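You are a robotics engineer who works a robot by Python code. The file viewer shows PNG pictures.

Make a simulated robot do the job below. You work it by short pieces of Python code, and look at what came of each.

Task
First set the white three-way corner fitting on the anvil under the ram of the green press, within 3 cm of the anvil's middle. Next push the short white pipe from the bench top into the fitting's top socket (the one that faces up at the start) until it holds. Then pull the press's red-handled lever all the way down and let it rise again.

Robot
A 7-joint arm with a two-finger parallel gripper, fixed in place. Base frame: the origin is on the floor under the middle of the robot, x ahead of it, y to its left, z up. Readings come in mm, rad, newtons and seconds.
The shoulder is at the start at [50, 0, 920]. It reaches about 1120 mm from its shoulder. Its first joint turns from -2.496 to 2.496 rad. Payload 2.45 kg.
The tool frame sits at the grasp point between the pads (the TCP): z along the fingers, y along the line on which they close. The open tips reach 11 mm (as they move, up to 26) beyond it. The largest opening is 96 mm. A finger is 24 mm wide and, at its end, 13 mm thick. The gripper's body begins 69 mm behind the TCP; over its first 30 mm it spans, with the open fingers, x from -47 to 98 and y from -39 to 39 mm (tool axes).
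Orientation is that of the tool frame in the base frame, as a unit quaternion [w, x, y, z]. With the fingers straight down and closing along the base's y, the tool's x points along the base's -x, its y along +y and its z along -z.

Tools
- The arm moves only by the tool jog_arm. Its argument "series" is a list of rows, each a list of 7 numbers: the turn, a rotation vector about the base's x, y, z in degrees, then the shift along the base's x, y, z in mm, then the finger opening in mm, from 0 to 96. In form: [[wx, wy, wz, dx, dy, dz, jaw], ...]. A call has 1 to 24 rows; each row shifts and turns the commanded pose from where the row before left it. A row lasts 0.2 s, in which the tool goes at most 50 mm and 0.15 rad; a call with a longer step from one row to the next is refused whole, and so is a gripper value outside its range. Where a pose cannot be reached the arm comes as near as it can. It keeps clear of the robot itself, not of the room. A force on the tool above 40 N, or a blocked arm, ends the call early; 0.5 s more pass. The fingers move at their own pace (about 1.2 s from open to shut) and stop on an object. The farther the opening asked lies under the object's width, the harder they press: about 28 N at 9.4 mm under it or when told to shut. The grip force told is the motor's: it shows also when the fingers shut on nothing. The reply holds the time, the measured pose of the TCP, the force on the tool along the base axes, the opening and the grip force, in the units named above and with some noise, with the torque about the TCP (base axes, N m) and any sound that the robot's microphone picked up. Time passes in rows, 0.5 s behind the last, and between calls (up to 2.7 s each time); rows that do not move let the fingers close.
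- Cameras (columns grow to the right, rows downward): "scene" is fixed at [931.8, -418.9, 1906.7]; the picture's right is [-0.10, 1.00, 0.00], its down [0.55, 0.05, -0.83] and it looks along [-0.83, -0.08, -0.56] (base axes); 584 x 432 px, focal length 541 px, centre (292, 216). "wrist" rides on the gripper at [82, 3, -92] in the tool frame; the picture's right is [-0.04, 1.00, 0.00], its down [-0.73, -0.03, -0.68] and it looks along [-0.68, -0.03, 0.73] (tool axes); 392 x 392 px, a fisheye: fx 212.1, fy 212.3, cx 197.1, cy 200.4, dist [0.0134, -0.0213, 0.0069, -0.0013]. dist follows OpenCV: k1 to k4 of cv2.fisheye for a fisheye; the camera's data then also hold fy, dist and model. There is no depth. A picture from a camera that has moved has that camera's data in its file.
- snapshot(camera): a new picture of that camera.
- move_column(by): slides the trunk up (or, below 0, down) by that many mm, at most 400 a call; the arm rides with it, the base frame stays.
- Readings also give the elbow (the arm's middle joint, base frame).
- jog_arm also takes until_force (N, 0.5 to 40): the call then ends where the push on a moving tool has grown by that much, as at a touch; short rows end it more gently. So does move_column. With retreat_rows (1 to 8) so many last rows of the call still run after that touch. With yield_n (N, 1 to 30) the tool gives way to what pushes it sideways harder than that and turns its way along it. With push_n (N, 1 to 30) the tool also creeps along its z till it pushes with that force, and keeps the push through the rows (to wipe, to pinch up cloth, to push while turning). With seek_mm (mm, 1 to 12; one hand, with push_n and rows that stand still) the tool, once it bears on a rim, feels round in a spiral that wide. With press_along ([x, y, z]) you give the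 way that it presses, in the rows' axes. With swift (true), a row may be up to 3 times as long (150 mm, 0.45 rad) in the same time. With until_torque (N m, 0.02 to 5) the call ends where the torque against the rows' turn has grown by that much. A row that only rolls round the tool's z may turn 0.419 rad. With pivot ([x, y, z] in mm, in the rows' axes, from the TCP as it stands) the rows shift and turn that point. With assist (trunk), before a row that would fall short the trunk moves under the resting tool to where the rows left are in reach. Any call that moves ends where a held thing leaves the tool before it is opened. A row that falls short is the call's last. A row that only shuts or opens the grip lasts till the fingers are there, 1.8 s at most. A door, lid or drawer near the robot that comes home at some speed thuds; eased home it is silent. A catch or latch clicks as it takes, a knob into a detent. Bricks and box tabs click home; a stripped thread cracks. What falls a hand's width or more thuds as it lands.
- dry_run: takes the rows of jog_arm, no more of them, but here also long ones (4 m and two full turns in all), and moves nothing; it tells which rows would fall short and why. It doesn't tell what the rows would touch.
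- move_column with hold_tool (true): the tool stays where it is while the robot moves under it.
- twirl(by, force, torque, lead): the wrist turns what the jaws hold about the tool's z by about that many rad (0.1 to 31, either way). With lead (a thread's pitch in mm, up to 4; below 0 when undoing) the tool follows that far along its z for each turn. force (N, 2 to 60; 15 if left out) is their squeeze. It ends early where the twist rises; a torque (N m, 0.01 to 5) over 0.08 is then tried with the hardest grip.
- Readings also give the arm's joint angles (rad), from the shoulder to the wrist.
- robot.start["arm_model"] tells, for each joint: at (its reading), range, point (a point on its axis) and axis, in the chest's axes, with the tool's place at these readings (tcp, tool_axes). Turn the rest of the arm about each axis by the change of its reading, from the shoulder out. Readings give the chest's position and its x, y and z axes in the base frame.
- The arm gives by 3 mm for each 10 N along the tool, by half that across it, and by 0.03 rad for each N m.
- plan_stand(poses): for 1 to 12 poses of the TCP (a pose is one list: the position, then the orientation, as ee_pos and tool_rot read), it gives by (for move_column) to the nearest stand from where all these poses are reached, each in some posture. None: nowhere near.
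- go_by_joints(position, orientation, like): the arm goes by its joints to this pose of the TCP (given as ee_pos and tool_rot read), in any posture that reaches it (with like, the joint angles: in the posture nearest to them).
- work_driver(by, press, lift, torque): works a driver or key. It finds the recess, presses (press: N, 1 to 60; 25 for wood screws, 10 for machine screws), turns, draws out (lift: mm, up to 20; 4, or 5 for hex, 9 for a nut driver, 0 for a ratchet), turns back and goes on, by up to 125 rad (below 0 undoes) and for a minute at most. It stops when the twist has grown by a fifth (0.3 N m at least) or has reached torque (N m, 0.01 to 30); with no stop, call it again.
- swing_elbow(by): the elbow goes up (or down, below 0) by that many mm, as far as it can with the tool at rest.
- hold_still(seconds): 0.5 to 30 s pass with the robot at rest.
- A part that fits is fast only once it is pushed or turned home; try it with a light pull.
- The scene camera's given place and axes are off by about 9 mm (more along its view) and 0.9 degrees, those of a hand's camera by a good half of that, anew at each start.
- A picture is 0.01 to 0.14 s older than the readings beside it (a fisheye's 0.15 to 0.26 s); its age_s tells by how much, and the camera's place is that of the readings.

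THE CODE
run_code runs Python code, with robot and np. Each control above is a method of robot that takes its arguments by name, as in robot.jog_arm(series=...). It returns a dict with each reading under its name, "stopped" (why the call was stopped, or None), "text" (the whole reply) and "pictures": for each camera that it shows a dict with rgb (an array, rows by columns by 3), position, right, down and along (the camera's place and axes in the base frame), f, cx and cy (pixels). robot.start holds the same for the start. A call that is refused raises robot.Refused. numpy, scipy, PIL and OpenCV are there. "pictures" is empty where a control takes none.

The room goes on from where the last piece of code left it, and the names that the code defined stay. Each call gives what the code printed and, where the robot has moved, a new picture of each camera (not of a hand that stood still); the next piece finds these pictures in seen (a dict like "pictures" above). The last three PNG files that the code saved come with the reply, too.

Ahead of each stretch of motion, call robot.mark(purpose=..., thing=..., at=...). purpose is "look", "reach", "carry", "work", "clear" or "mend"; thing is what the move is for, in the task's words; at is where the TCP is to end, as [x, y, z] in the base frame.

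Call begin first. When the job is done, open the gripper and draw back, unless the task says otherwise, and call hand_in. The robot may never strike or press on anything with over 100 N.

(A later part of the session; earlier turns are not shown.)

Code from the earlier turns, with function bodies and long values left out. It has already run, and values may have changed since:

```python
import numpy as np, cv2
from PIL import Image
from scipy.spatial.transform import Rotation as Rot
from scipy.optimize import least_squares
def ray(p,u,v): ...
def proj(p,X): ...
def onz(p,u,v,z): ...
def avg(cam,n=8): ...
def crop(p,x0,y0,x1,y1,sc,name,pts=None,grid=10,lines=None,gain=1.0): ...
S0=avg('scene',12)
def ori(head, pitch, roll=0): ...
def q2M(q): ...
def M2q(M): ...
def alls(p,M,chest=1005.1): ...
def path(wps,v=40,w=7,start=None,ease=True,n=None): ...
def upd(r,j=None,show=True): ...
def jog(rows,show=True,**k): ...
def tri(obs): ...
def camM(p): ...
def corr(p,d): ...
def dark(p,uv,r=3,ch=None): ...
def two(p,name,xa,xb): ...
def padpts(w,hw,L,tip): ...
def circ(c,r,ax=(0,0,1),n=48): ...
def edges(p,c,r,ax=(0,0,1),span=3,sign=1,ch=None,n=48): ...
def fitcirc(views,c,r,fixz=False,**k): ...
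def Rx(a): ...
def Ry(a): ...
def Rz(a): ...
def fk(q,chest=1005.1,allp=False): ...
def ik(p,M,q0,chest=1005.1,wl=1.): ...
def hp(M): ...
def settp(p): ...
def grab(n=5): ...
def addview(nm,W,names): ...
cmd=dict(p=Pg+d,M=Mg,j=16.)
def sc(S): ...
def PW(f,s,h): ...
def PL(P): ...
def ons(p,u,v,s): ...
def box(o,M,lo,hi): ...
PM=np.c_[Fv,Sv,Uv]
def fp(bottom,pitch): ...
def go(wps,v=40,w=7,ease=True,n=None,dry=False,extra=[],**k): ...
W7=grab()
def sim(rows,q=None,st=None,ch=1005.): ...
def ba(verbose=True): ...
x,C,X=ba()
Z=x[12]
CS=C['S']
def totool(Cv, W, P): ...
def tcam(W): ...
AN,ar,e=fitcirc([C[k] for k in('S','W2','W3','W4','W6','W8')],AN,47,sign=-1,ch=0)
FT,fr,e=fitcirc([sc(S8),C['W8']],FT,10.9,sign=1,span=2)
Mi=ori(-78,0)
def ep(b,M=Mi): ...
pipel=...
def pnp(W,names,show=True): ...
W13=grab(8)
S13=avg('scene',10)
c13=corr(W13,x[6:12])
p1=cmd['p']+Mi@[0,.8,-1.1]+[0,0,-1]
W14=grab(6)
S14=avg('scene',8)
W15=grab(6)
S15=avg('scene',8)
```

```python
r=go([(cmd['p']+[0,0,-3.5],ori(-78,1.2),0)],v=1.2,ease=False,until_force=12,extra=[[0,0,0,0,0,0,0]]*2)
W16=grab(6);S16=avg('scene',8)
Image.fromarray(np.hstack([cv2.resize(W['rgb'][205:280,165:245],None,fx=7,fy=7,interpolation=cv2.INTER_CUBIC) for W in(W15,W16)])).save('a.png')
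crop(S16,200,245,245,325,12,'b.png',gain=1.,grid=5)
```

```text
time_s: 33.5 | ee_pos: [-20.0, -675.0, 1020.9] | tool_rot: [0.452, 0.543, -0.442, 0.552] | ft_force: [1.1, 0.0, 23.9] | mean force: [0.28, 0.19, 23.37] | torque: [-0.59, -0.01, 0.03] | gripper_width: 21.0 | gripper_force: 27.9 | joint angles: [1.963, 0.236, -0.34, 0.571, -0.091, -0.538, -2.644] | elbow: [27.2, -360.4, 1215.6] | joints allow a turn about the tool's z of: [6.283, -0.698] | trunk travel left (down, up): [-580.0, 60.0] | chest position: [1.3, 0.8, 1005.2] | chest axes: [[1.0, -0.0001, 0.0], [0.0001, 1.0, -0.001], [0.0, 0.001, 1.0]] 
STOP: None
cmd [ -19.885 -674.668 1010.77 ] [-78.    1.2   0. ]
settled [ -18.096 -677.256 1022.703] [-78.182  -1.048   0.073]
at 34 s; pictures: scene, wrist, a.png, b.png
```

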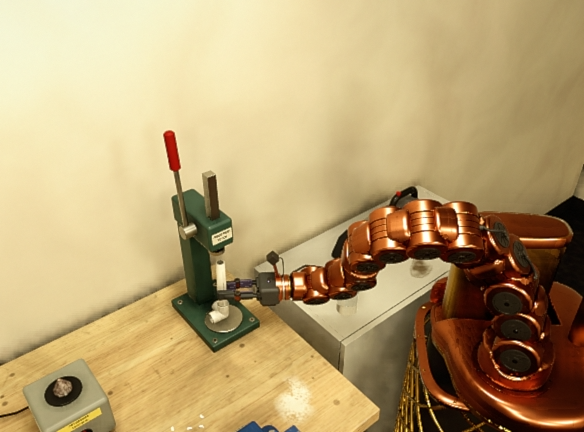

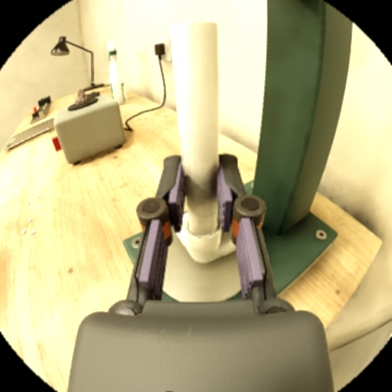

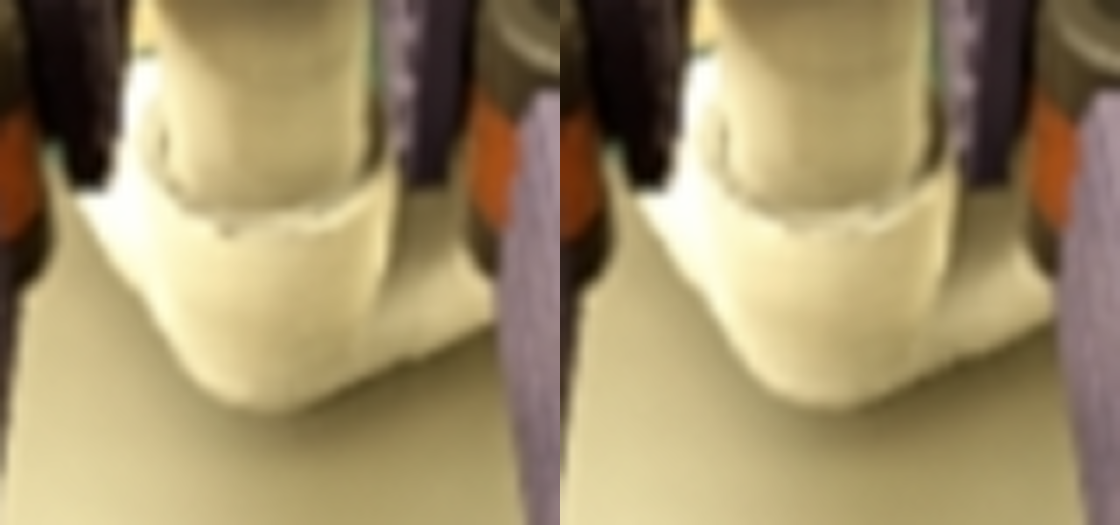

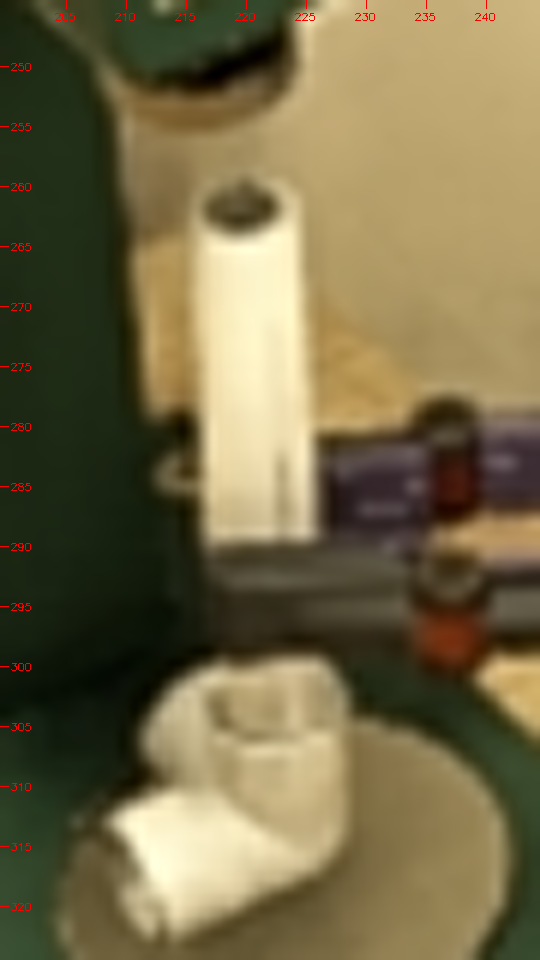

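```python
robot.mark(purpose='clear',thing='short white pipe',at=(cmd['p']+[0,0,10]-55*Mi[:,2]).tolist())
pu=np.r_[cmd['p'][:2],1020.4]
r=go([(pu,ori(-78,.3),0)],v=4,extra=[[0,0,0,0,0,0,0]]*2)
r=jog([[0,0,0,0,0,0,20],[0,0,0,0,0,0,25],[0,0,0,0,0,0,42]]);cmd['j']=42
W17=grab(6);S17=avg('scene',8)
crop(S17,200,245,245,325,12,'b.png',gain=1.,grid=5)
crop(S0,170,212,205,247,26,'a.png',grid=5)
for s_ in(42,46,50,54):
    print(s_,[PL(ons(CS,u,v,s_)).round(1) for u,v in[(185.7,230.8),(174.8,167.5),(168.7,133.3)]],PL(ons(CS,181.7,232.2,s_+10)).round(1))
L=box(AN,PM,[-125,-30,248],[30,30,310])
crop(sc(S0),160,120,245,270,7,'c.png',lines=[proj(CS,l) for l in L])
```

```text
time_s: 34.8 | ee_pos: [-20.4, -674.8, 1021.4] | tool_rot: [0.448, 0.547, -0.446, 0.549] | ft_force: [-0.4, -1.1, 2.3] | mean force: [0.63, -0.78, 2.45] | torque: [-0.19, -0.01, 0.06] | gripper_width: 21.0 | gripper_force: 28.3 | joint angles: [1.967, 0.23, -0.344, 0.571, -0.103, -0.531, -2.63] | elbow: [29.4, -356.8, 1220.0] | joints allow a turn about the tool's z of: [6.283, -0.698] | trunk travel left (down, up): [-580.0, 60.0] | chest position: [-0.3, 0.1, 1005.0] | chest axes: [[1.0, 0.0, 0.0], [0.0, 1.0, 0.0], [0.0, 0.0, 1.0]] 
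STOP: None
cmd [ -19.885 -674.668 1020.4  ] [-78.    0.3   0. ]
time_s: 36.4 | ee_pos: [-20.5, -675.0, 1019.5] | tool_rot: [0.446, 0.549, -0.447, 0.548] | ft_force: [-0.5, 0.8, 0.2] | mean force: [0.08, -0.3, 0.24] | torque: [0.01, -0.01, 0.01] | gripper_width: 42.1 | gripper_force: 0.1 | joint angles: [1.967, 0.23, -0.344, 0.572, -0.103, -0.531, -2.63] | elbow: [28.3, -355.4, 1219.8] | joints allow a turn about the tool's z of: [6.283, -0.698] | trunk travel left (down, up): [-580.0, 60.0] | chest position: [-0.4, 0.1, 1005.1] | chest axes: [[1.0, 0.0, 0.0001], [0.0, 1.0, 0.0001], [-0.0001, -0.0001, 1.0]] 
STOP: None
settled [ -19.022 -676.175 1020.068] [-78.251   0.084  -0.077]
42 [array([-58.9,  42. , 255.9]), array([-69.8,  42. , 416.6]), array([-76.1,  42. , 494.4])] [-59.5  52.  256.2]
46 [array([-50.5,  46. , 262.5]), array([-61.2,  46. , 421.8]), array([-67.5,  46. , 498.8])] [-50.8  56.  263. ]
50 [array([-42. ,  50. , 269.2]), array([-52.7,  50. , 427. ]), array([-58.8,  50. , 503.3])] [-42.1  60.  269.8]
54 [array([-33.5,  54. , 275.8]), array([-44.1,  54. , 432.2]), array([-50.2,  54. , 507.7])] [-33.5  64.  276.6]
at 36 s; pictures: scene, wrist, b.png, a.png, c.png
```

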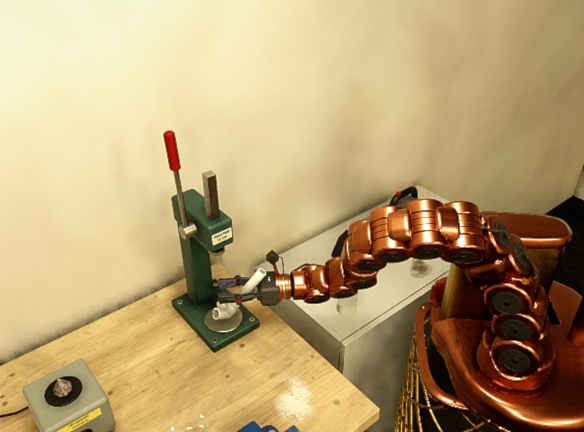

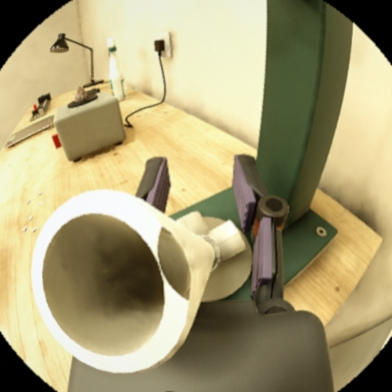

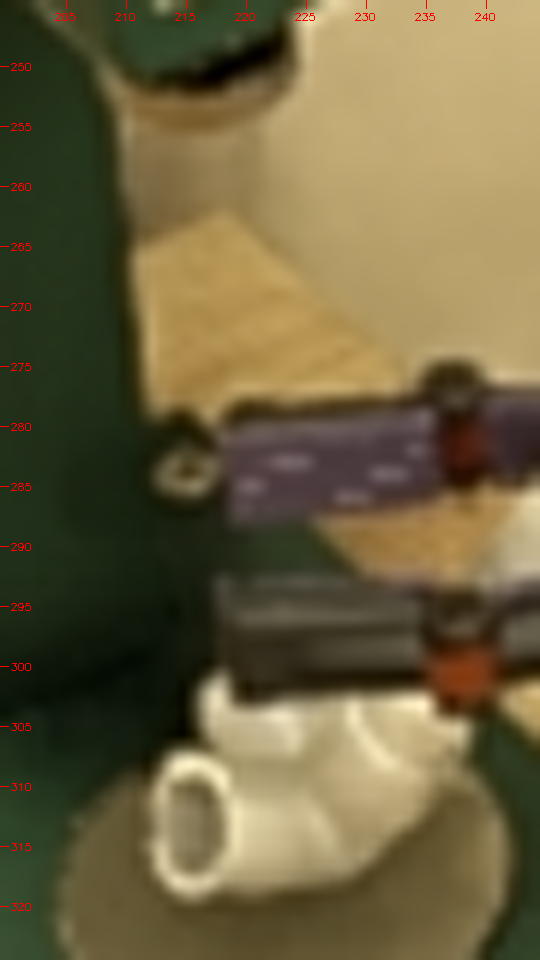

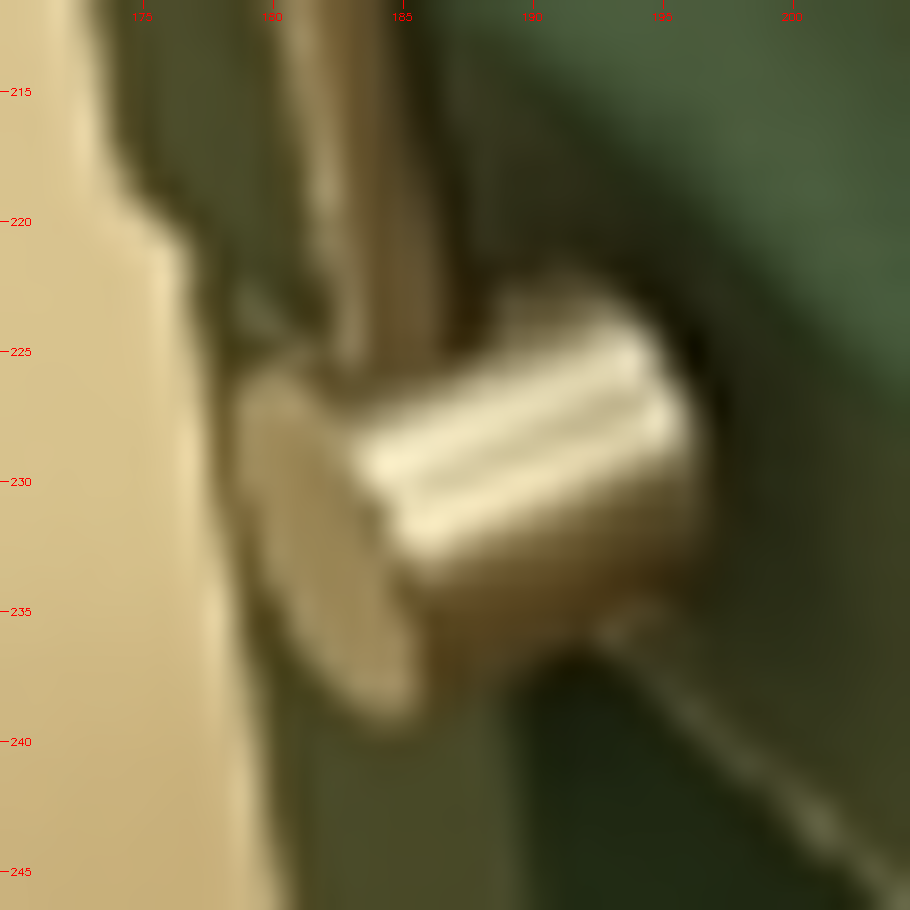

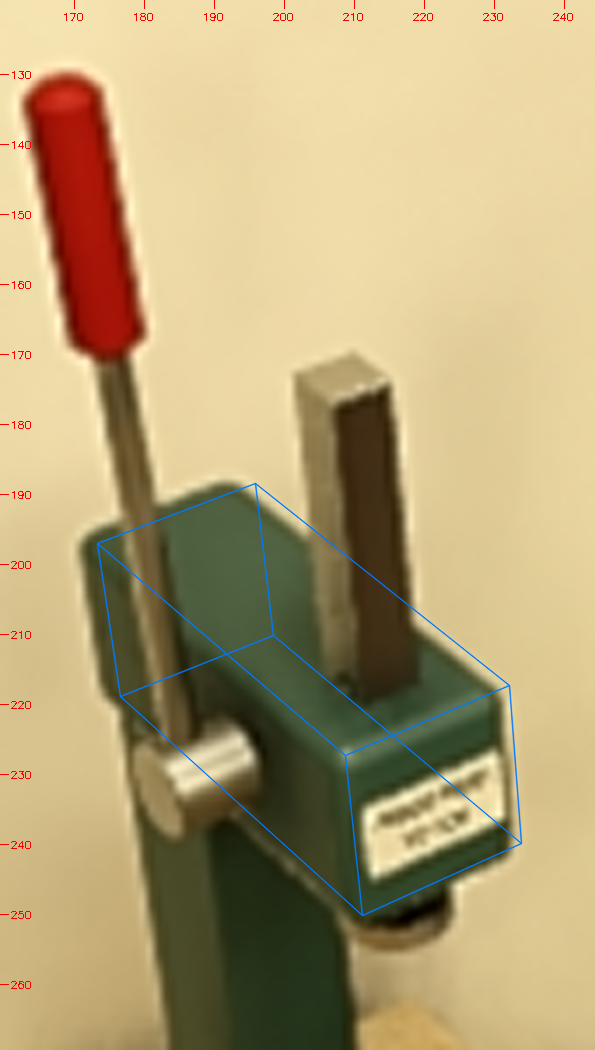

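```python
upd(robot.hold_still(seconds=1))
W18=grab(8);S18=avg('scene',12)
crop(S18,195,255,285,340,12,'a.png',grid=5)
crop(W18,20,150,300,385,4,'b.png',gain=1.8)
crop(W7,165,145,240,215,14,'c.png',grid=5)
```

```text
time_s: 37.4 | ee_pos: [-20.5, -675.1, 1019.5] | tool_rot: [0.446, 0.549, -0.446, 0.549] | ft_force: [0.7, 1.1, 0.0] | mean force: [0.32, 0.08, -0.43] | torque: [0.02, 0.03, 0.0] | gripper_width: 42.1 | gripper_force: 0.0 | joint angles: [1.967, 0.23, -0.344, 0.572, -0.103, -0.531, -2.63] | elbow: [28.3, -355.4, 1219.8] | trunk travel left (down, up): [-580.0, 60.0] | chest position: [-0.4, 0.1, 1005.1] | chest axes: [[1.0, 0.0, 0.0001], [0.0, 1.0, 0.0001], [-0.0001, -0.0001, 1.0]] 
STOP: None
settled [ -19.01  -676.184 1019.981] [-78.244   0.076  -0.076]
at 37 s; pictures: scene, wrist, a.png, b.png, c.png
```

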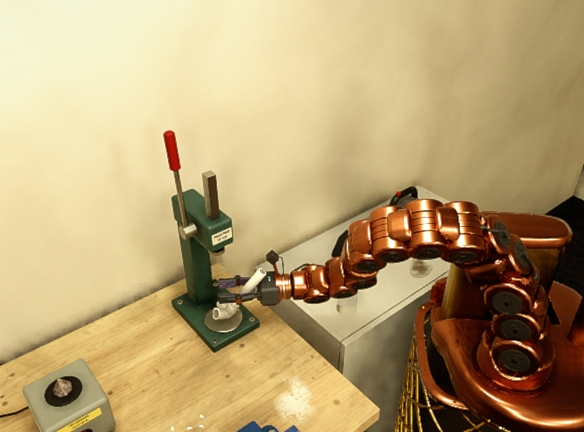

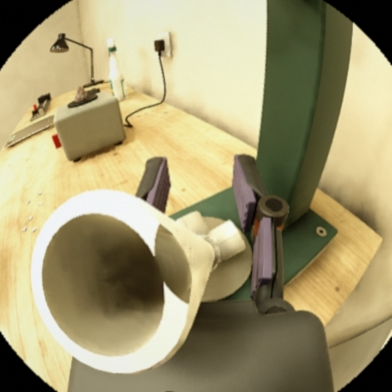

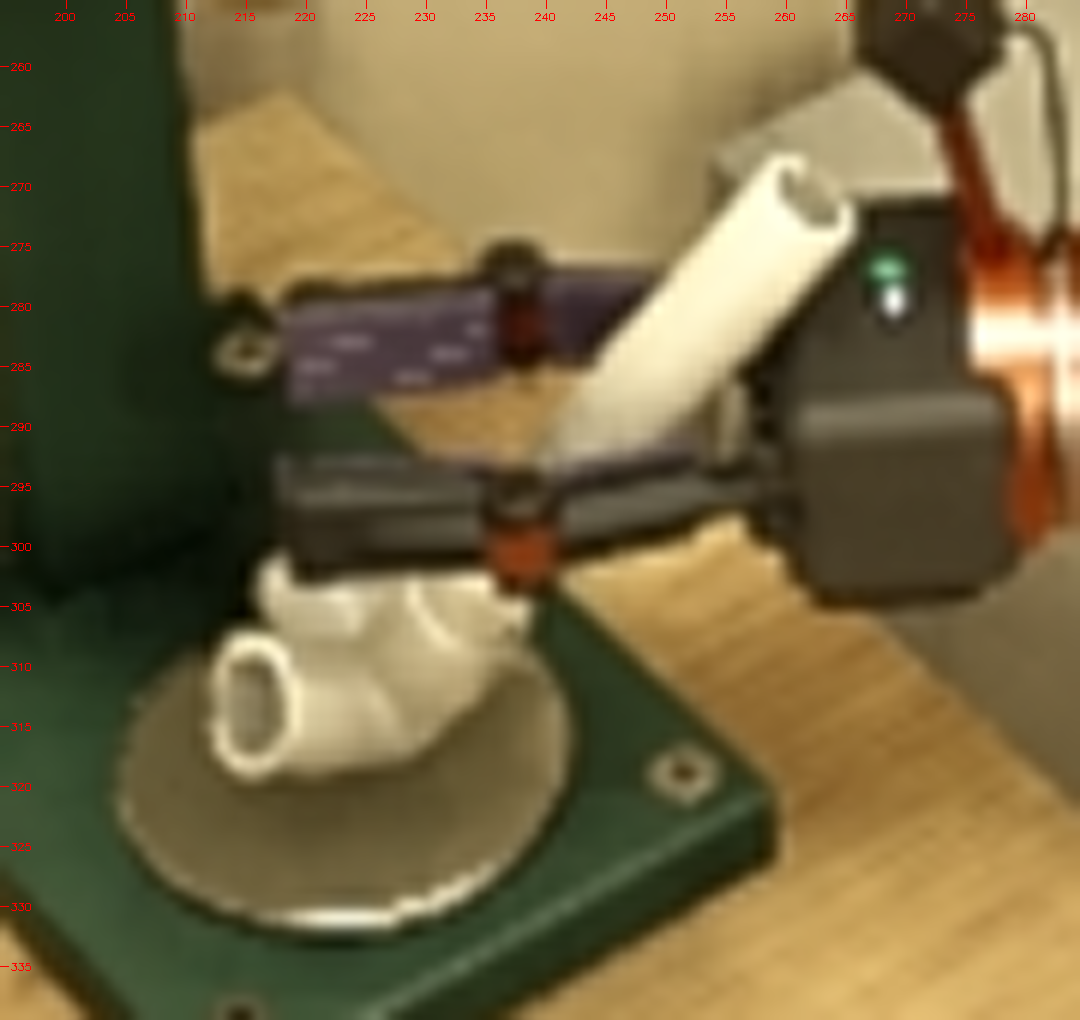

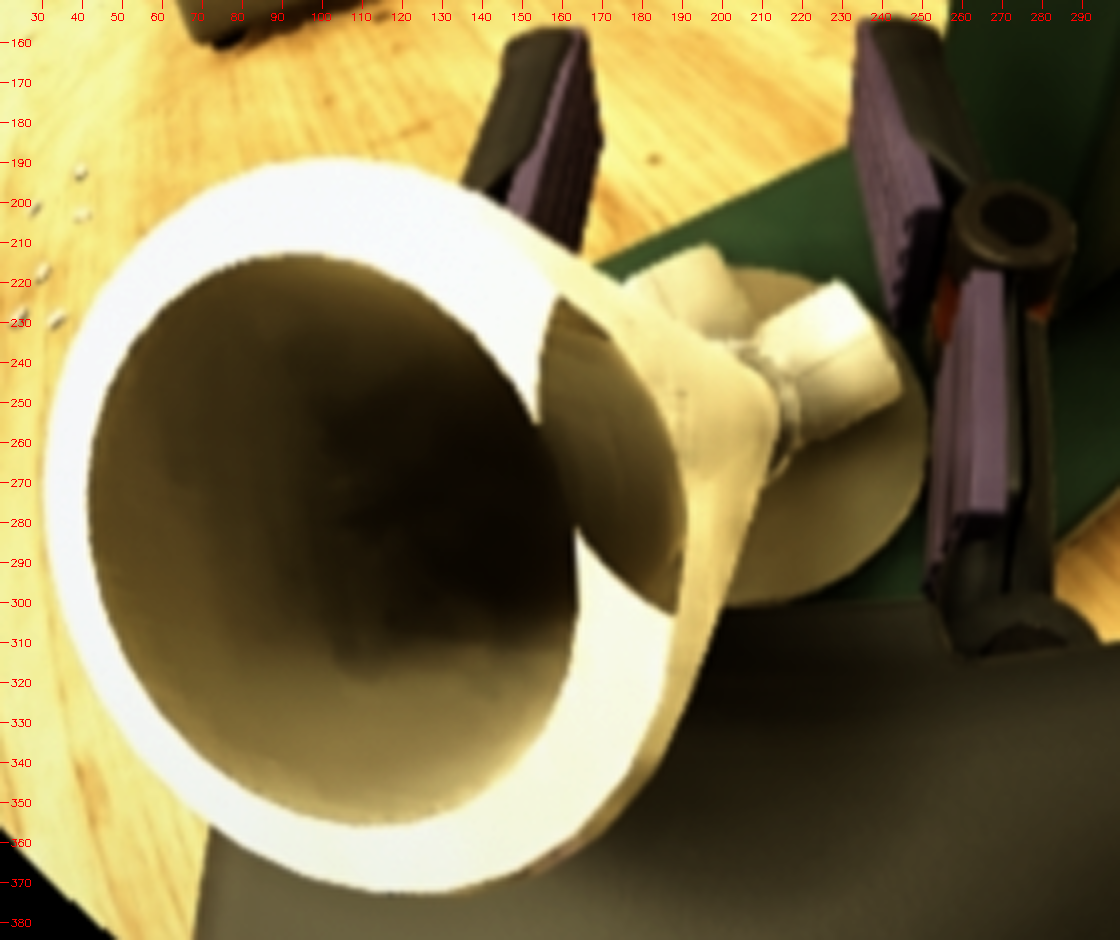

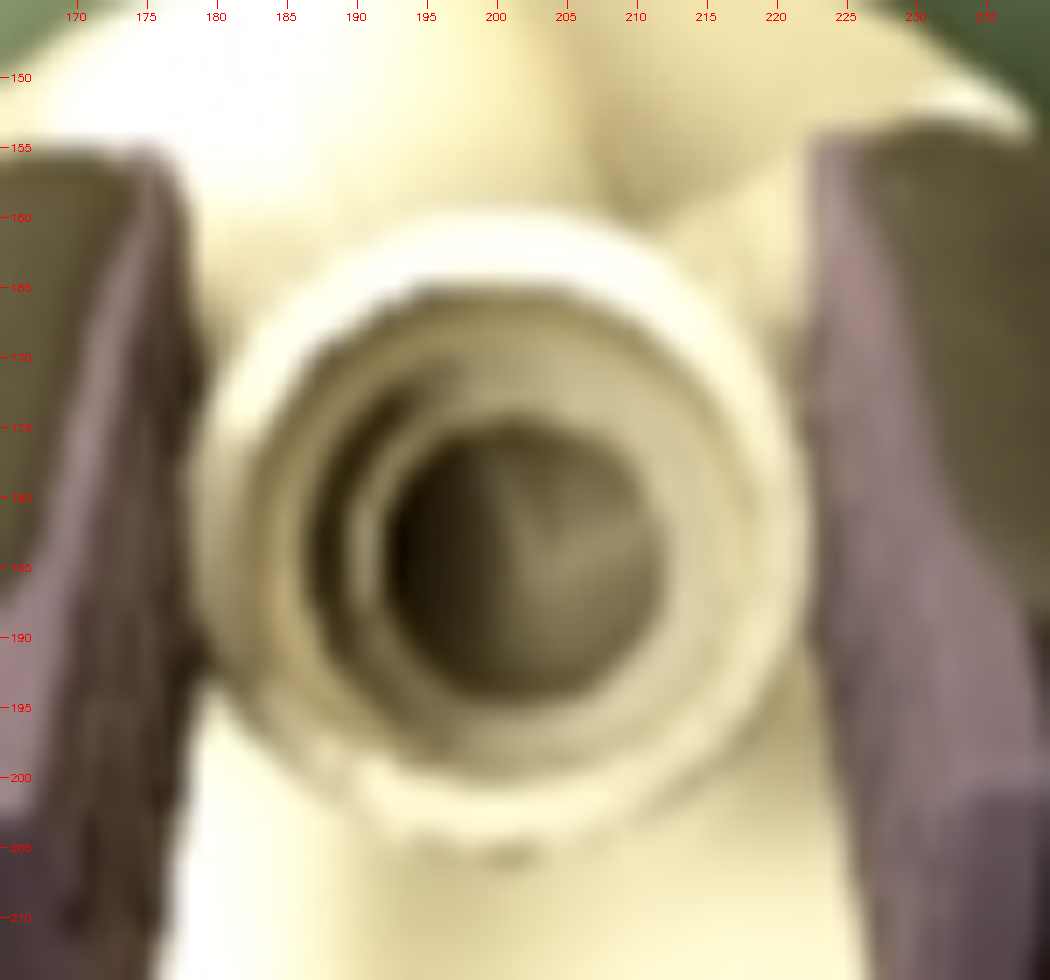

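```python
RS=14.4;RH=13.1;LE=33.5;LS=16.;LP=166.3
def asm(hub,R,pipe=True):
    L=[]
    for k in range(3):
        a=R[:,k];L+=[circ(hub+LE*a,RS,a),circ(hub+LS*a,RS,a),circ(hub+LE*a,10.9,a)]
    if pipe: L+=[circ(hub+LP*R[:,2],10.65,R[:,2]),circ(hub+LP*R[:,2],7.9,R[:,2])]
    return L
def pose(bis,tilt,side=0):
    # legs' bisector heading, tilt back (deg)
    return Rz(np.radians(bis))@Ry(-np.radians(tilt))@Rx(np.radians(side))@Rz(-np.pi/4)
def sph(c,hub,r=RH): return circ(hub,r,hub-c['position'])
R0=pose(-95,7);FT0=X['fit'];hub0=FT0-LE*R0[:,2];print(hub0,Z)
ims=[]
for k,bx in(('W1',(222,0,292,50)),('W2',(186,103,261,156)),('W3',(168,124,245,188))):
    c=C[k];crop(c,bx[0],bx[1],bx[0]+76,bx[1]+62,7,'t.png',lines=[proj(c,l) for l in asm(hub0,R0,False)+[sph(c,hub0),circ(hub0+LS*R0[:,2],10.65,R0[:,2]),circ(hub0+LS*R0[:,2],7.9,R0[:,2])]],gain=2.2,grid=0);ims.append(np.array(Image.open('t.png')))
hub8=FT-LE*R0[:,2];c=C['W8'];crop(c,168,112,244,174,7,'t.png',lines=[proj(c,l) for l in asm(hub8,R0,False)+[sph(c,hub8),circ(hub8+LS*R0[:,2],10.65,R0[:,2]),circ(hub8+LS*R0[:,2],7.9,R0[:,2])]],gain=2.2,grid=0);ims.append(np.array(Image.open('t.png')))
Image.fromarray(np.vstack([np.hstack(ims[:2]),np.hstack(ims[2:])])).save('a.png')
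c18=pnp(W18,['k6','k7','b4'])
rim=[(31,270),(50,215),(103,188.7),(70,355),(125,372.5),(170,360),(186,322)];rin=[(42,272),(95,212.5),(112,356),(164,300),(135,230),(60,330),(60,225)]
def onpl(c,uv,o,n): d=ray(c,*uv);return c['position']+d*((o-c['position'])@n)/(d@n)
def f(y):
    hub=y[:3];R=Rot.from_rotvec(y[3:]).as_matrix();top=hub+LP*R[:,2]
    return np.r_[(proj(CS,top)[0]-(262.2,270.8))/.3,(proj(CS,hub+LE*R[:,1])[0]-(215.4,313.2))/.3,(proj(c18,hub+LE*R[:,0])[0]-(237.3,234))/1,(hub[2]-AN[2]-RH)/.5,
      [(np.linalg.norm(onpl(c18,uv,top,R[:,2])-top)-10.65)/.5 for uv in rim]]
s_=least_squares(f,np.r_[AN+[0,8,13],Rot.from_matrix(pose(-88,35)).as_rotvec()]);print(s_.fun)
hub=s_.x[:3];RA=Rot.from_rotvec(s_.x[3:]).as_matrix()
print('hub',hub,PL(hub),'tool',c18['tM'].T@(hub-c18['tp']),'axis(tool)',c18['tM'].T@RA[:,2],'tilt',np.degrees(np.arccos(RA[2,2])))
up=Rot.align_vectors([[0,0,1]],[RA[:,2]])[0].as_matrix()@RA;b=up[:,0]+up[:,1];print('bisector',np.degrees(np.arctan2(b[1],b[0])))
crop(S18,195,255,285,340,10,'b.png',grid=5,lines=[proj(CS,l) for l in asm(hub,RA)+[sph(CS,hub)]+box(c18['tp'],c18['tM'],[-33,-39,-110],[33,39,-69])])
crop(W18,20,150,300,385,4,'c.png',gain=1.8,lines=[proj(c18,l) for l in asm(hub,RA)])
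print('column',[PL(onz(C['W6'],u,v,AN[2]-6)) for u,v in[(257.5,121),(286,160),(327,134)]])
```

```text
[  30.986 -601.15   910.83 ] 896.5555826779547
pnp res [[0.0, -0.1], [-0.1, 0.2], [0.0, 0.0]] tp [ -19.363 -675.332 1019.057] [-78.038   0.292   0.099] end-FT [ -0.704   1.102 -19.072]
[-1.038  1.492  0.434  0.011 -0.013  0.236  0.636 -0.16  -0.27  -0.055  0.258 -0.655  0.339 -1.011]
hub [ -17.507 -687.818  941.313] [ 2.709 -7.985 13.418] tool [-77.686   0.639  12.996] axis(tool) [ 0.821 -0.063 -0.567] tilt 34.530830697349785
bisector -96.49242298506584
column [array([-83.696,  24.773,  -6.   ]), array([-83.824, -23.132,  -6.   ]), array([-147.267,  -24.486,   -6.   ])]
at 37 s; pictures: a.png, b.png, c.png
```

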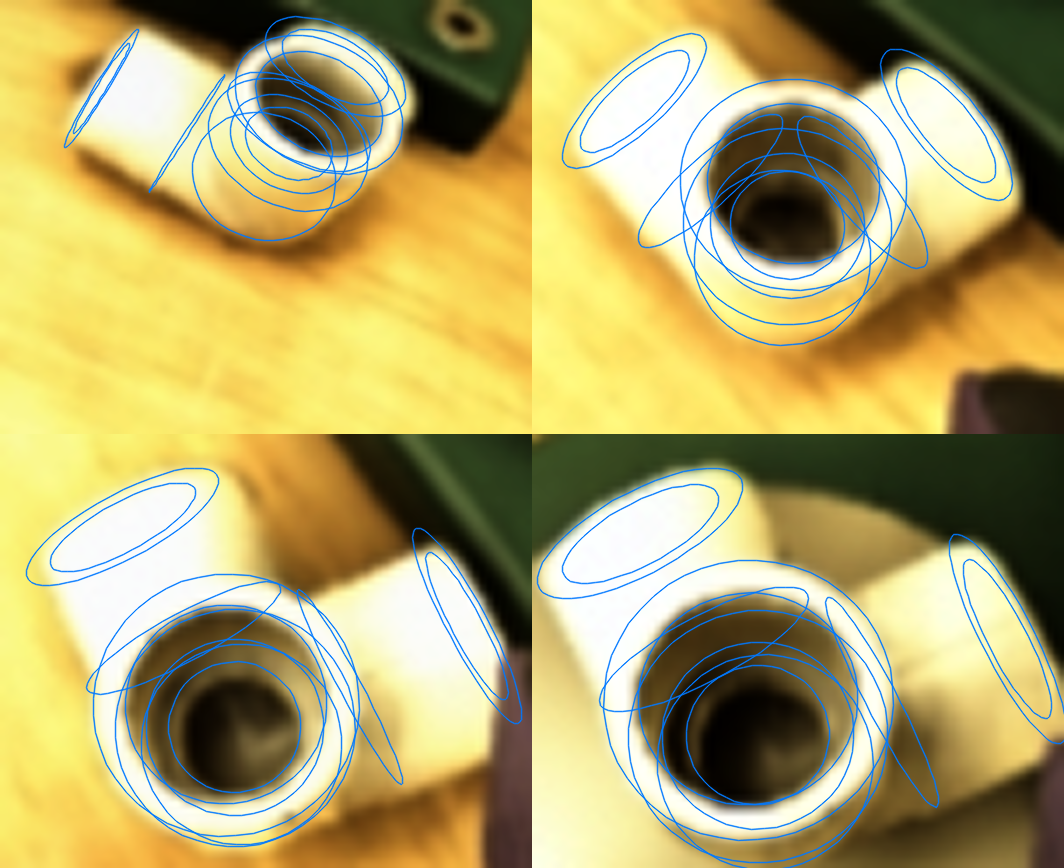

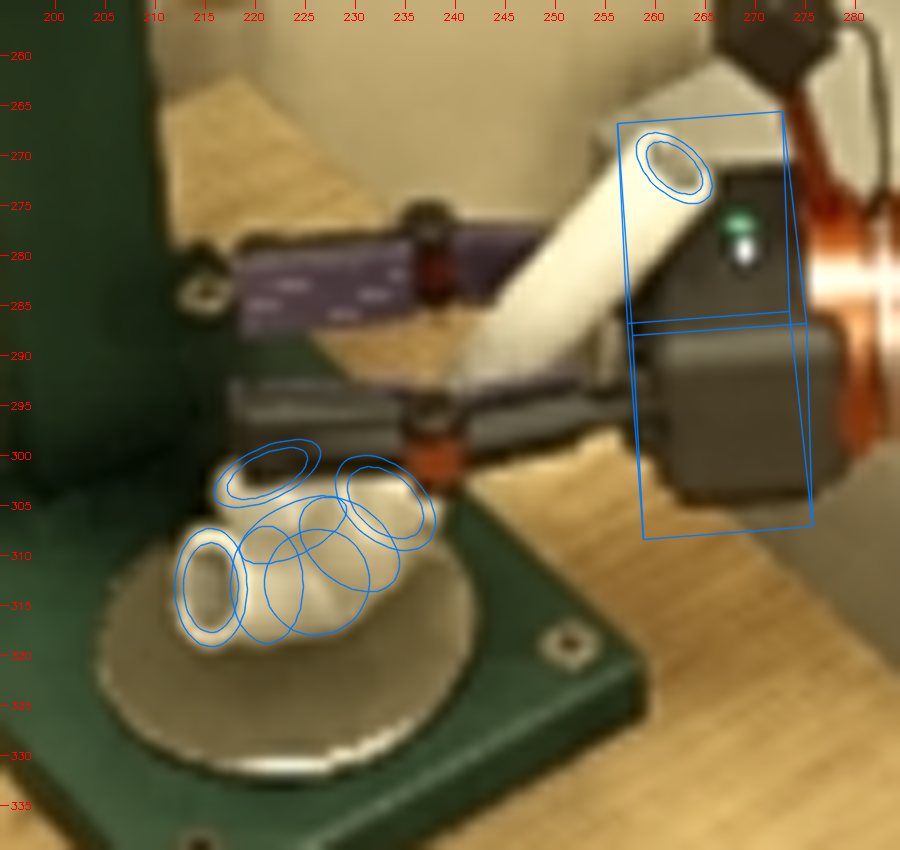

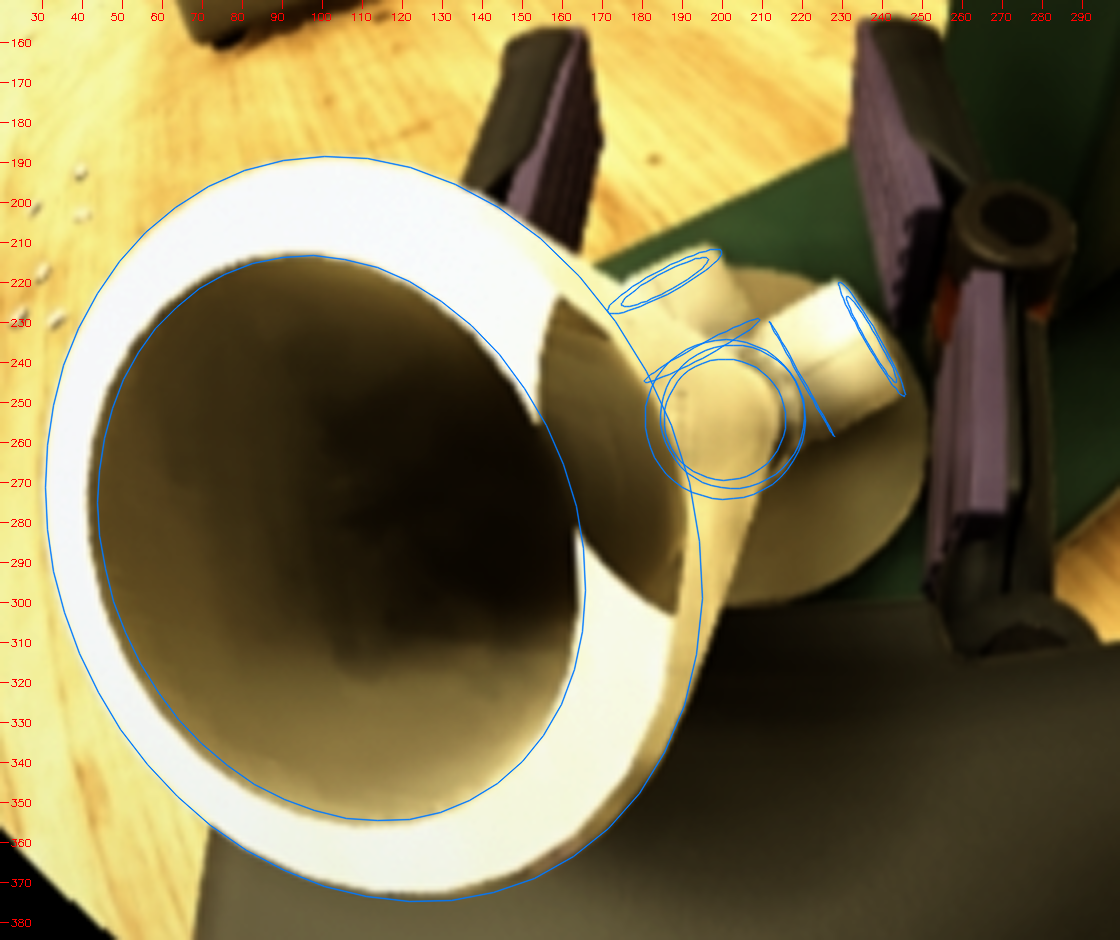

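```python
Mh=cmd['M'];fh=np.array([np.cos(np.radians(-78)),np.sin(np.radians(-78)),0]);rh=Mh[:,1]
pl0=cmd['p'].copy()
t1=pl0+59*fh+4.2*rh+[0,0,2]
print(go([(t1,Mh,42),(t1+14*fh,Mh,42)],v=5,dry=True))
robot.mark(purpose='mend',thing='short white pipe in the fitting',at=(t1+12*fh).tolist())
def smooth(dp,N,j):
    s=np.diff(.5-.5*np.cos(np.linspace(0,np.pi,N+1)));return [[0,0,0,*(a*np.array(dp)).tolist(),j] for a in s]
jog(smooth(t1-pl0,16,42)+[[0,0,0,0,0,0,42]]*2);cmd['p']=t1
W19=grab(6);S19=avg('scene',10)
crop(S19,190,235,275,335,10,'a.png',grid=5)
crop(W19,0,0,392,392,2.5,'b.png',gain=1.8,grid=20)
```

```text
(16, 'every row is in reach')
time_s: 41.1 | ee_pos: [-12.0, -732.6, 1021.9] | tool_rot: [0.446, 0.549, -0.447, 0.548] | ft_force: [-0.1, -0.5, -0.6] | mean force: [-0.12, -0.18, -0.18] | torque: [-0.01, 0.02, 0.01] | gripper_width: 42.1 | gripper_force: 0.1 | joint angles: [2.011, 0.26, -0.342, 0.499, -0.112, -0.463, -2.651] | elbow: [19.0, -380.9, 1212.0] | joints allow a turn about the tool's z of: [6.283, -0.524] | trunk travel left (down, up): [-580.0, 60.0] | chest position: [0.4, 0.5, 1005.0] | chest axes: [[1.0, 0.0, 0.0001], [0.0, 1.0, 0.0002], [-0.0001, -0.0002, 1.0]] 
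STOP: None
settled [ -11.375 -735.306 1021.748] [-78.118   0.16   -0.12 ]
at 41 s; pictures: scene, wrist, a.png, b.png
```

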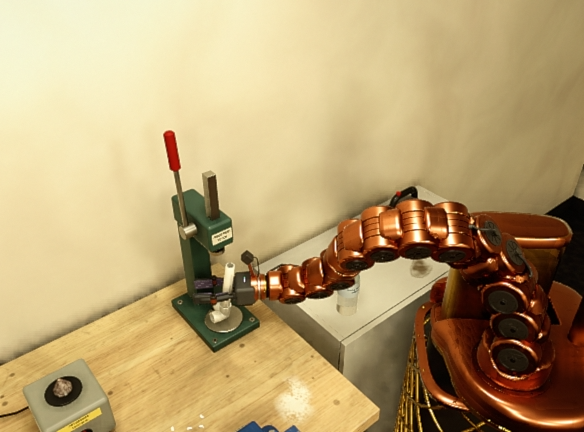

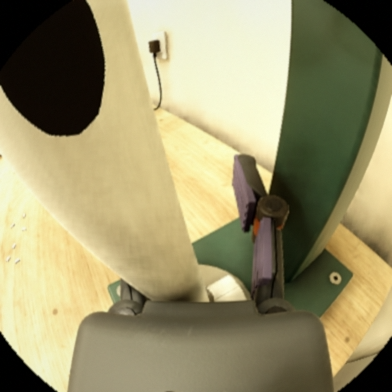

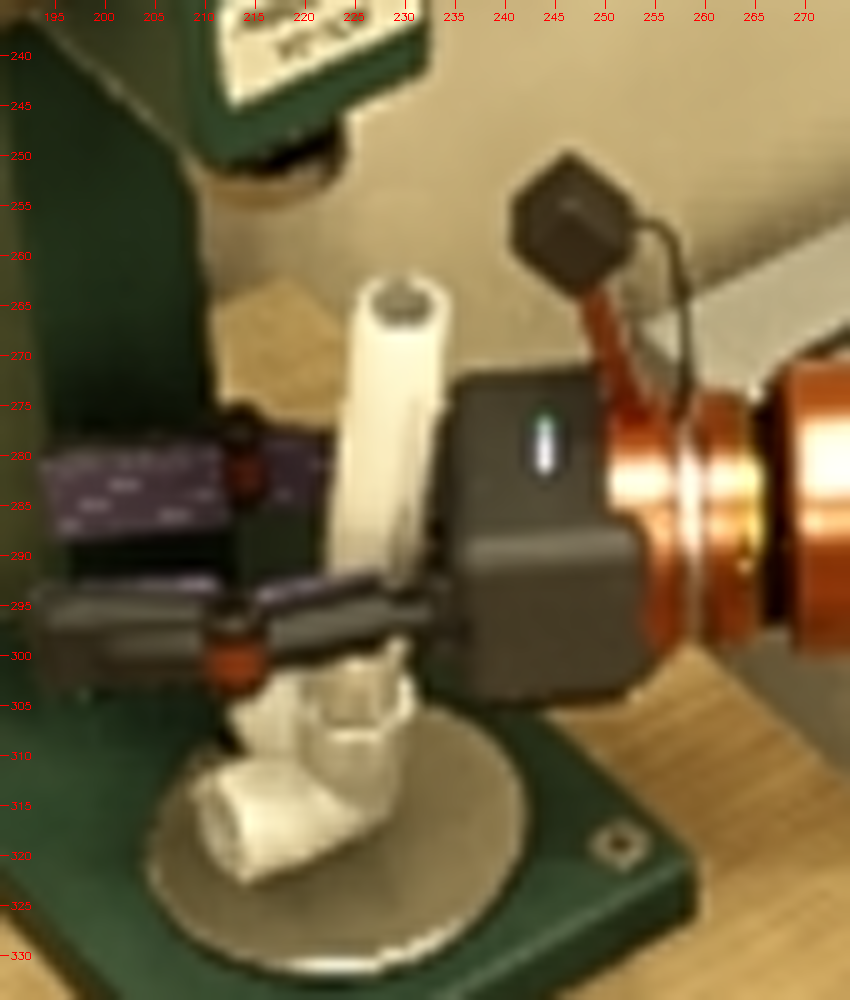

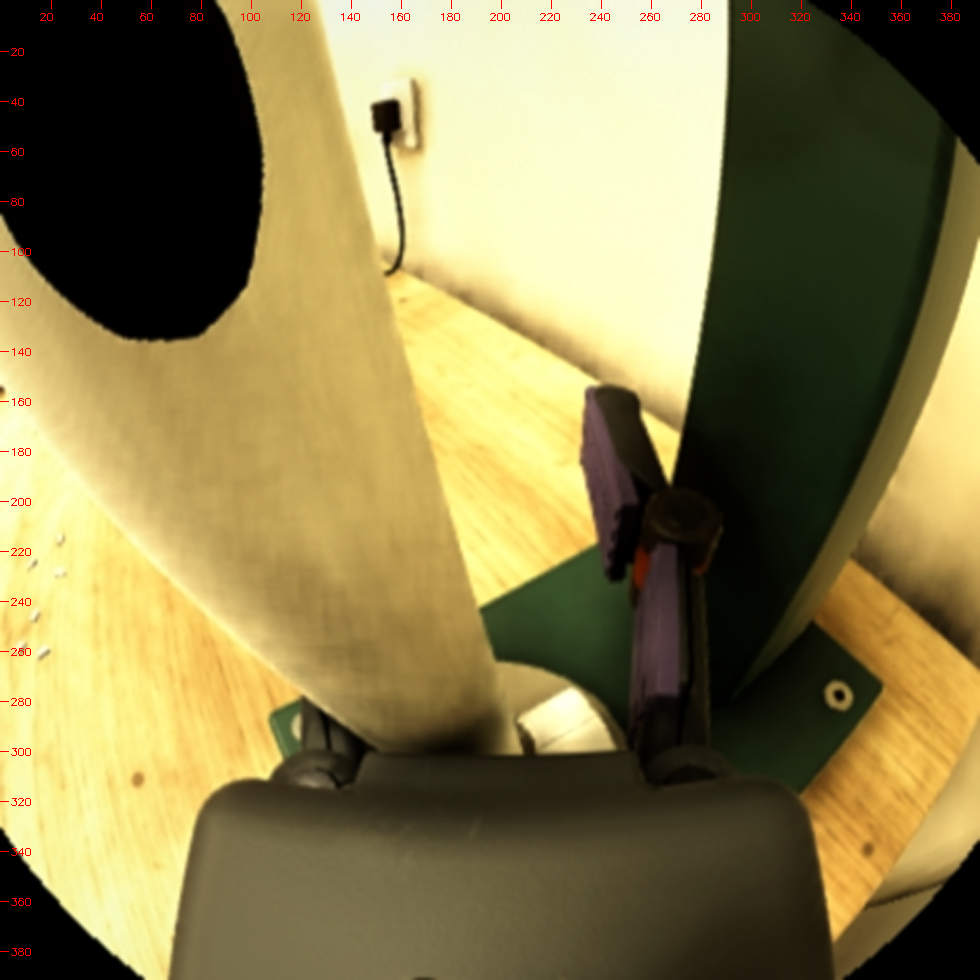

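```python
def hand_cam(W):
    # camera from the commanded pose (free of reading noise)
    t=tcam(W);q=dict(W);tp=cmd['p']+OFF;M=cmd['M'];q['position']=tp+M@t['position'];q['right'],q['down'],q['along']=(M@camM(t)).T;q['tp']=tp;q['tM']=M;return q
OFF=c18['tp']-pl0;print(OFF)
def fitasm(c,top,legL,sil,legR=None,y0=None):
    D=[ray(c,*uv) for uv in sil]
    def f(y):
        hub=y[:3];R=Rot.from_rotvec(y[3:]).as_matrix();a=R[:,2]
        o=[(proj(CS,hub+LP*a)[0]-top)/.4,(proj(CS,hub+LE*R[:,1])[0]-legL)/.4,[(hub[2]-AN[2]-13.4)/.5]]
        if legR: o.append((proj(c,hub+LE*R[:,0])[0]-legR)/2)
        o.append([(abs(np.cross(d,a)@(hub-c['position']))/np.linalg.norm(np.cross(d,a))-10.65)/.2 for d in D])
        return np.concatenate(o)
    s=least_squares(f,y0);hub=s.x[:3];R=Rot.from_rotvec(s.x[3:]).as_matrix()
    up=Rot.align_vectors([[0,0,1]],[R[:,2]])[0].as_matrix()@R;b=up[:,0]+up[:,1]
    ht=c['tM'].T@(hub-c['tp']);at=c['tM'].T@R[:,2]
    print('res',s.fun.round(1),'\nhub',hub,PL(hub),'tool',ht,'tilt %.1f'%np.degrees(np.arccos(R[2,2])),'back %.1f left %.1f'%tuple(np.degrees(np.arcsin([-R[:,2]@fh,-R[:,2]@rh]))),'bis %.1f'%np.degrees(np.arctan2(b[1],b[0])),'leg rise R,L',np.degrees(np.arcsin(R[2,:2])),'axis@x=20',ht+at*(20-ht[0])/at[0])
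    return s.x
c19=hand_cam(W19)
y19=fitasm(c19,(229.6,264.8),(211.5,317.2),[(129,10),(150.5,100),(175,200),(197,262),(4,168),(58,225),(120,278),(146,297)],y0=np.r_[AN+[-2,2,13],Rot.from_matrix(pose(-96,10)).as_rotvec()])
def showasm(y,S,c):
    hub=y[:3];R=Rot.from_rotvec(y[3:]).as_matrix()
    crop(S,190,235,275,335,10,'a.png',grid=5,lines=[proj(CS,l) for l in asm(hub,R)])
    crop(c,0,0,392,392,2.5,'b.png',gain=1.8,grid=20,lines=[proj(c,l) for l in asm(hub,R)+[circ(hub+t*R[:,2],10.65,R[:,2]) for t in(60,90,120,140)]],pts=proj(c,list(X.values())))
showasm(y19,S19,c19)
```

```text
[ 0.522 -0.664 -1.343]
res [ 1.4  0.5  0.  -0.   0.1  0.8  0.6 -2.3  1.   0.9 -0.4 -0.4  0.2] 
hub [ -15.086 -693.595  941.356] [ 0.336 -2.188 13.46 ] tool [-79.91   -4.586 -39.829] tilt 10.0 back 9.2 left 3.9 bis -96.8 leg rise R,L [7.606 6.507] axis@x=20 [ 20.    -11.577 -56.607]
at 41 s; pictures: a.png, b.png
```

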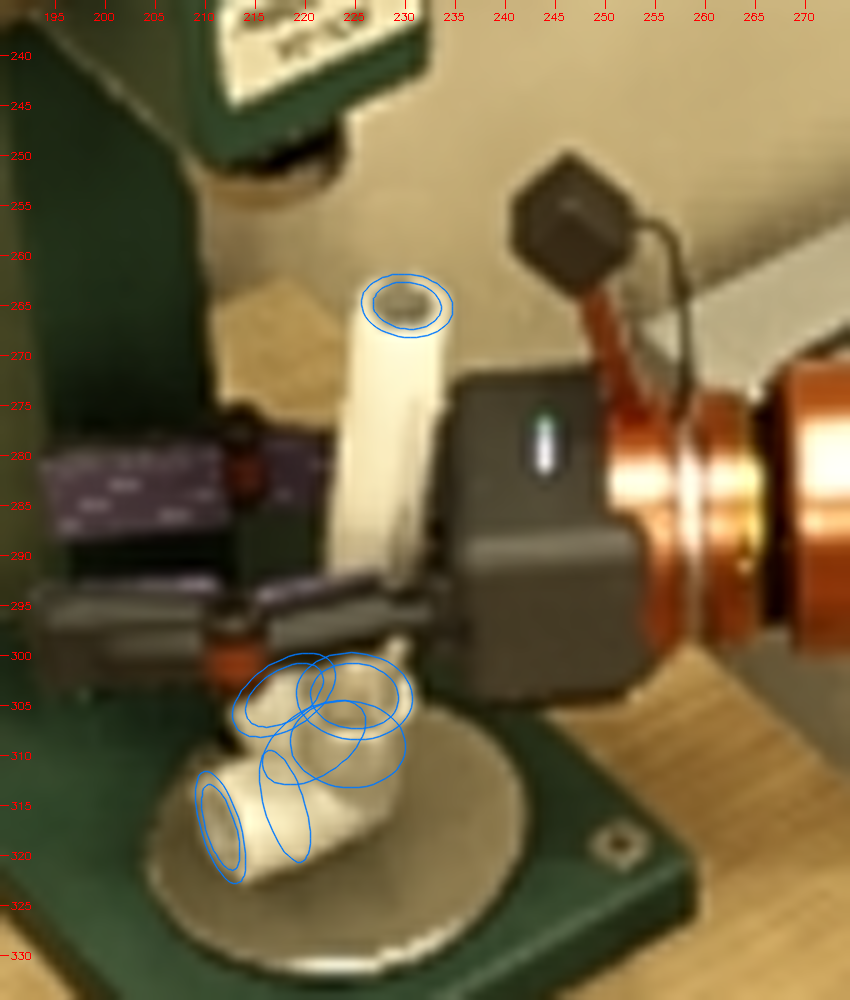

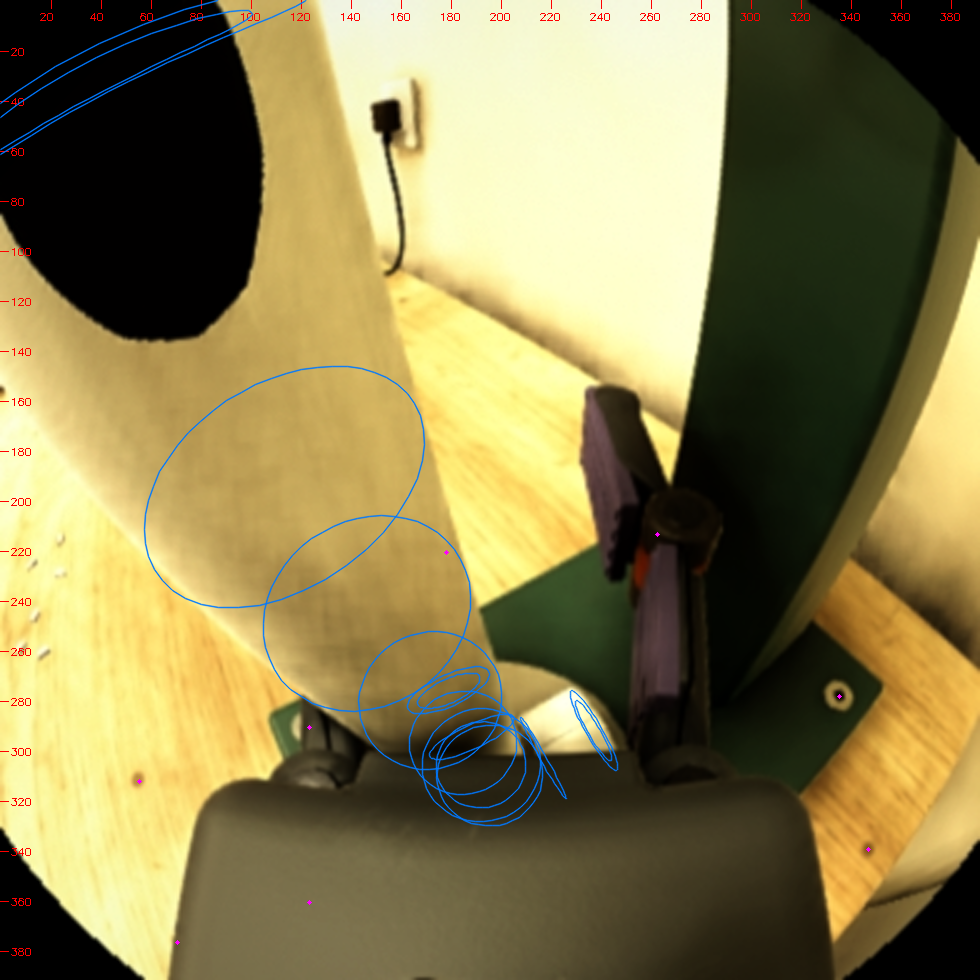

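```python
dp=7.2*fh+3.8*rh
jog(smooth(dp,8,42)+[[0,0,0,0,0,0,42]]*2);cmd['p']=cmd['p']+dp
W20=grab(4);S20=avg('scene',8);c20=hand_cam(W20)
dp=-7.2*fh-3.8*rh
jog([[0,0,0,*(dp/20).tolist(),42]]*20+[[0,0,0,0,0,0,42]]*3);cmd['p']=cmd['p']+dp
W21=grab(4);S21=avg('scene',8);c21=hand_cam(W21)
Image.fromarray(np.hstack([W['rgb'] for W in(W19,W20,W21)])).save('a.png')
Image.fromarray(np.hstack([cv2.resize(S['rgb'][245:330,200:250],None,fx=8,fy=8,interpolation=cv2.INTER_CUBIC) for S in(S19,S20,S21)])).save('b.png')
```

```text
time_s: 43.2 | ee_pos: [-13.3, -741.3, 1022.4] | tool_rot: [0.446, 0.549, -0.445, 0.549] | ft_force: [-0.9, -0.2, 0.6] | mean force: [-0.06, 0.23, 0.0] | torque: [0.0, 0.01, 0.03] | gripper_width: 42.1 | gripper_force: 0.0 | joint angles: [2.025, 0.264, -0.344, 0.489, -0.117, -0.454, -2.651] | elbow: [13.7, -381.9, 1208.9] | joints allow a turn about the tool's z of: [6.283, -0.524] | trunk travel left (down, up): [-580.0, 60.0] | chest position: [0.4, 0.6, 1005.0] | chest axes: [[1.0, 0.0, 0.0001], [0.0, 1.0, 0.0001], [-0.0001, -0.0001, 1.0]] 
STOP: None
settled [ -12.012 -741.321 1022.128] [-78.14   0.17  -0.05]
time_s: 47.9 | ee_pos: [-12.3, -734.1, 1022.8] | tool_rot: [0.445, 0.549, -0.447, 0.548] | ft_force: [0.4, -0.3, -0.5] | mean force: [0.11, 0.14, 0.29] | torque: [-0.01, 0.01, 0.0] | gripper_width: 42.1 | gripper_force: 0.0 | joint angles: [2.012, 0.258, -0.346, 0.499, -0.11, -0.461, -2.648] | elbow: [18.0, -379.3, 1213.3] | joints allow a turn about the tool's z of: [6.283, -0.524] | trunk travel left (down, up): [-580.0, 60.0] | chest position: [0.4, 0.6, 1005.0] | chest axes: [[1.0, 0.0, 0.0001], [0.0, 1.0, 0.0001], [-0.0001, -0.0001, 1.0]] 
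STOP: None
settled [ -10.946 -734.594 1022.373] [-78.162   0.14    0.029]
at 48 s; pictures: scene, wrist, a.png, b.png
```

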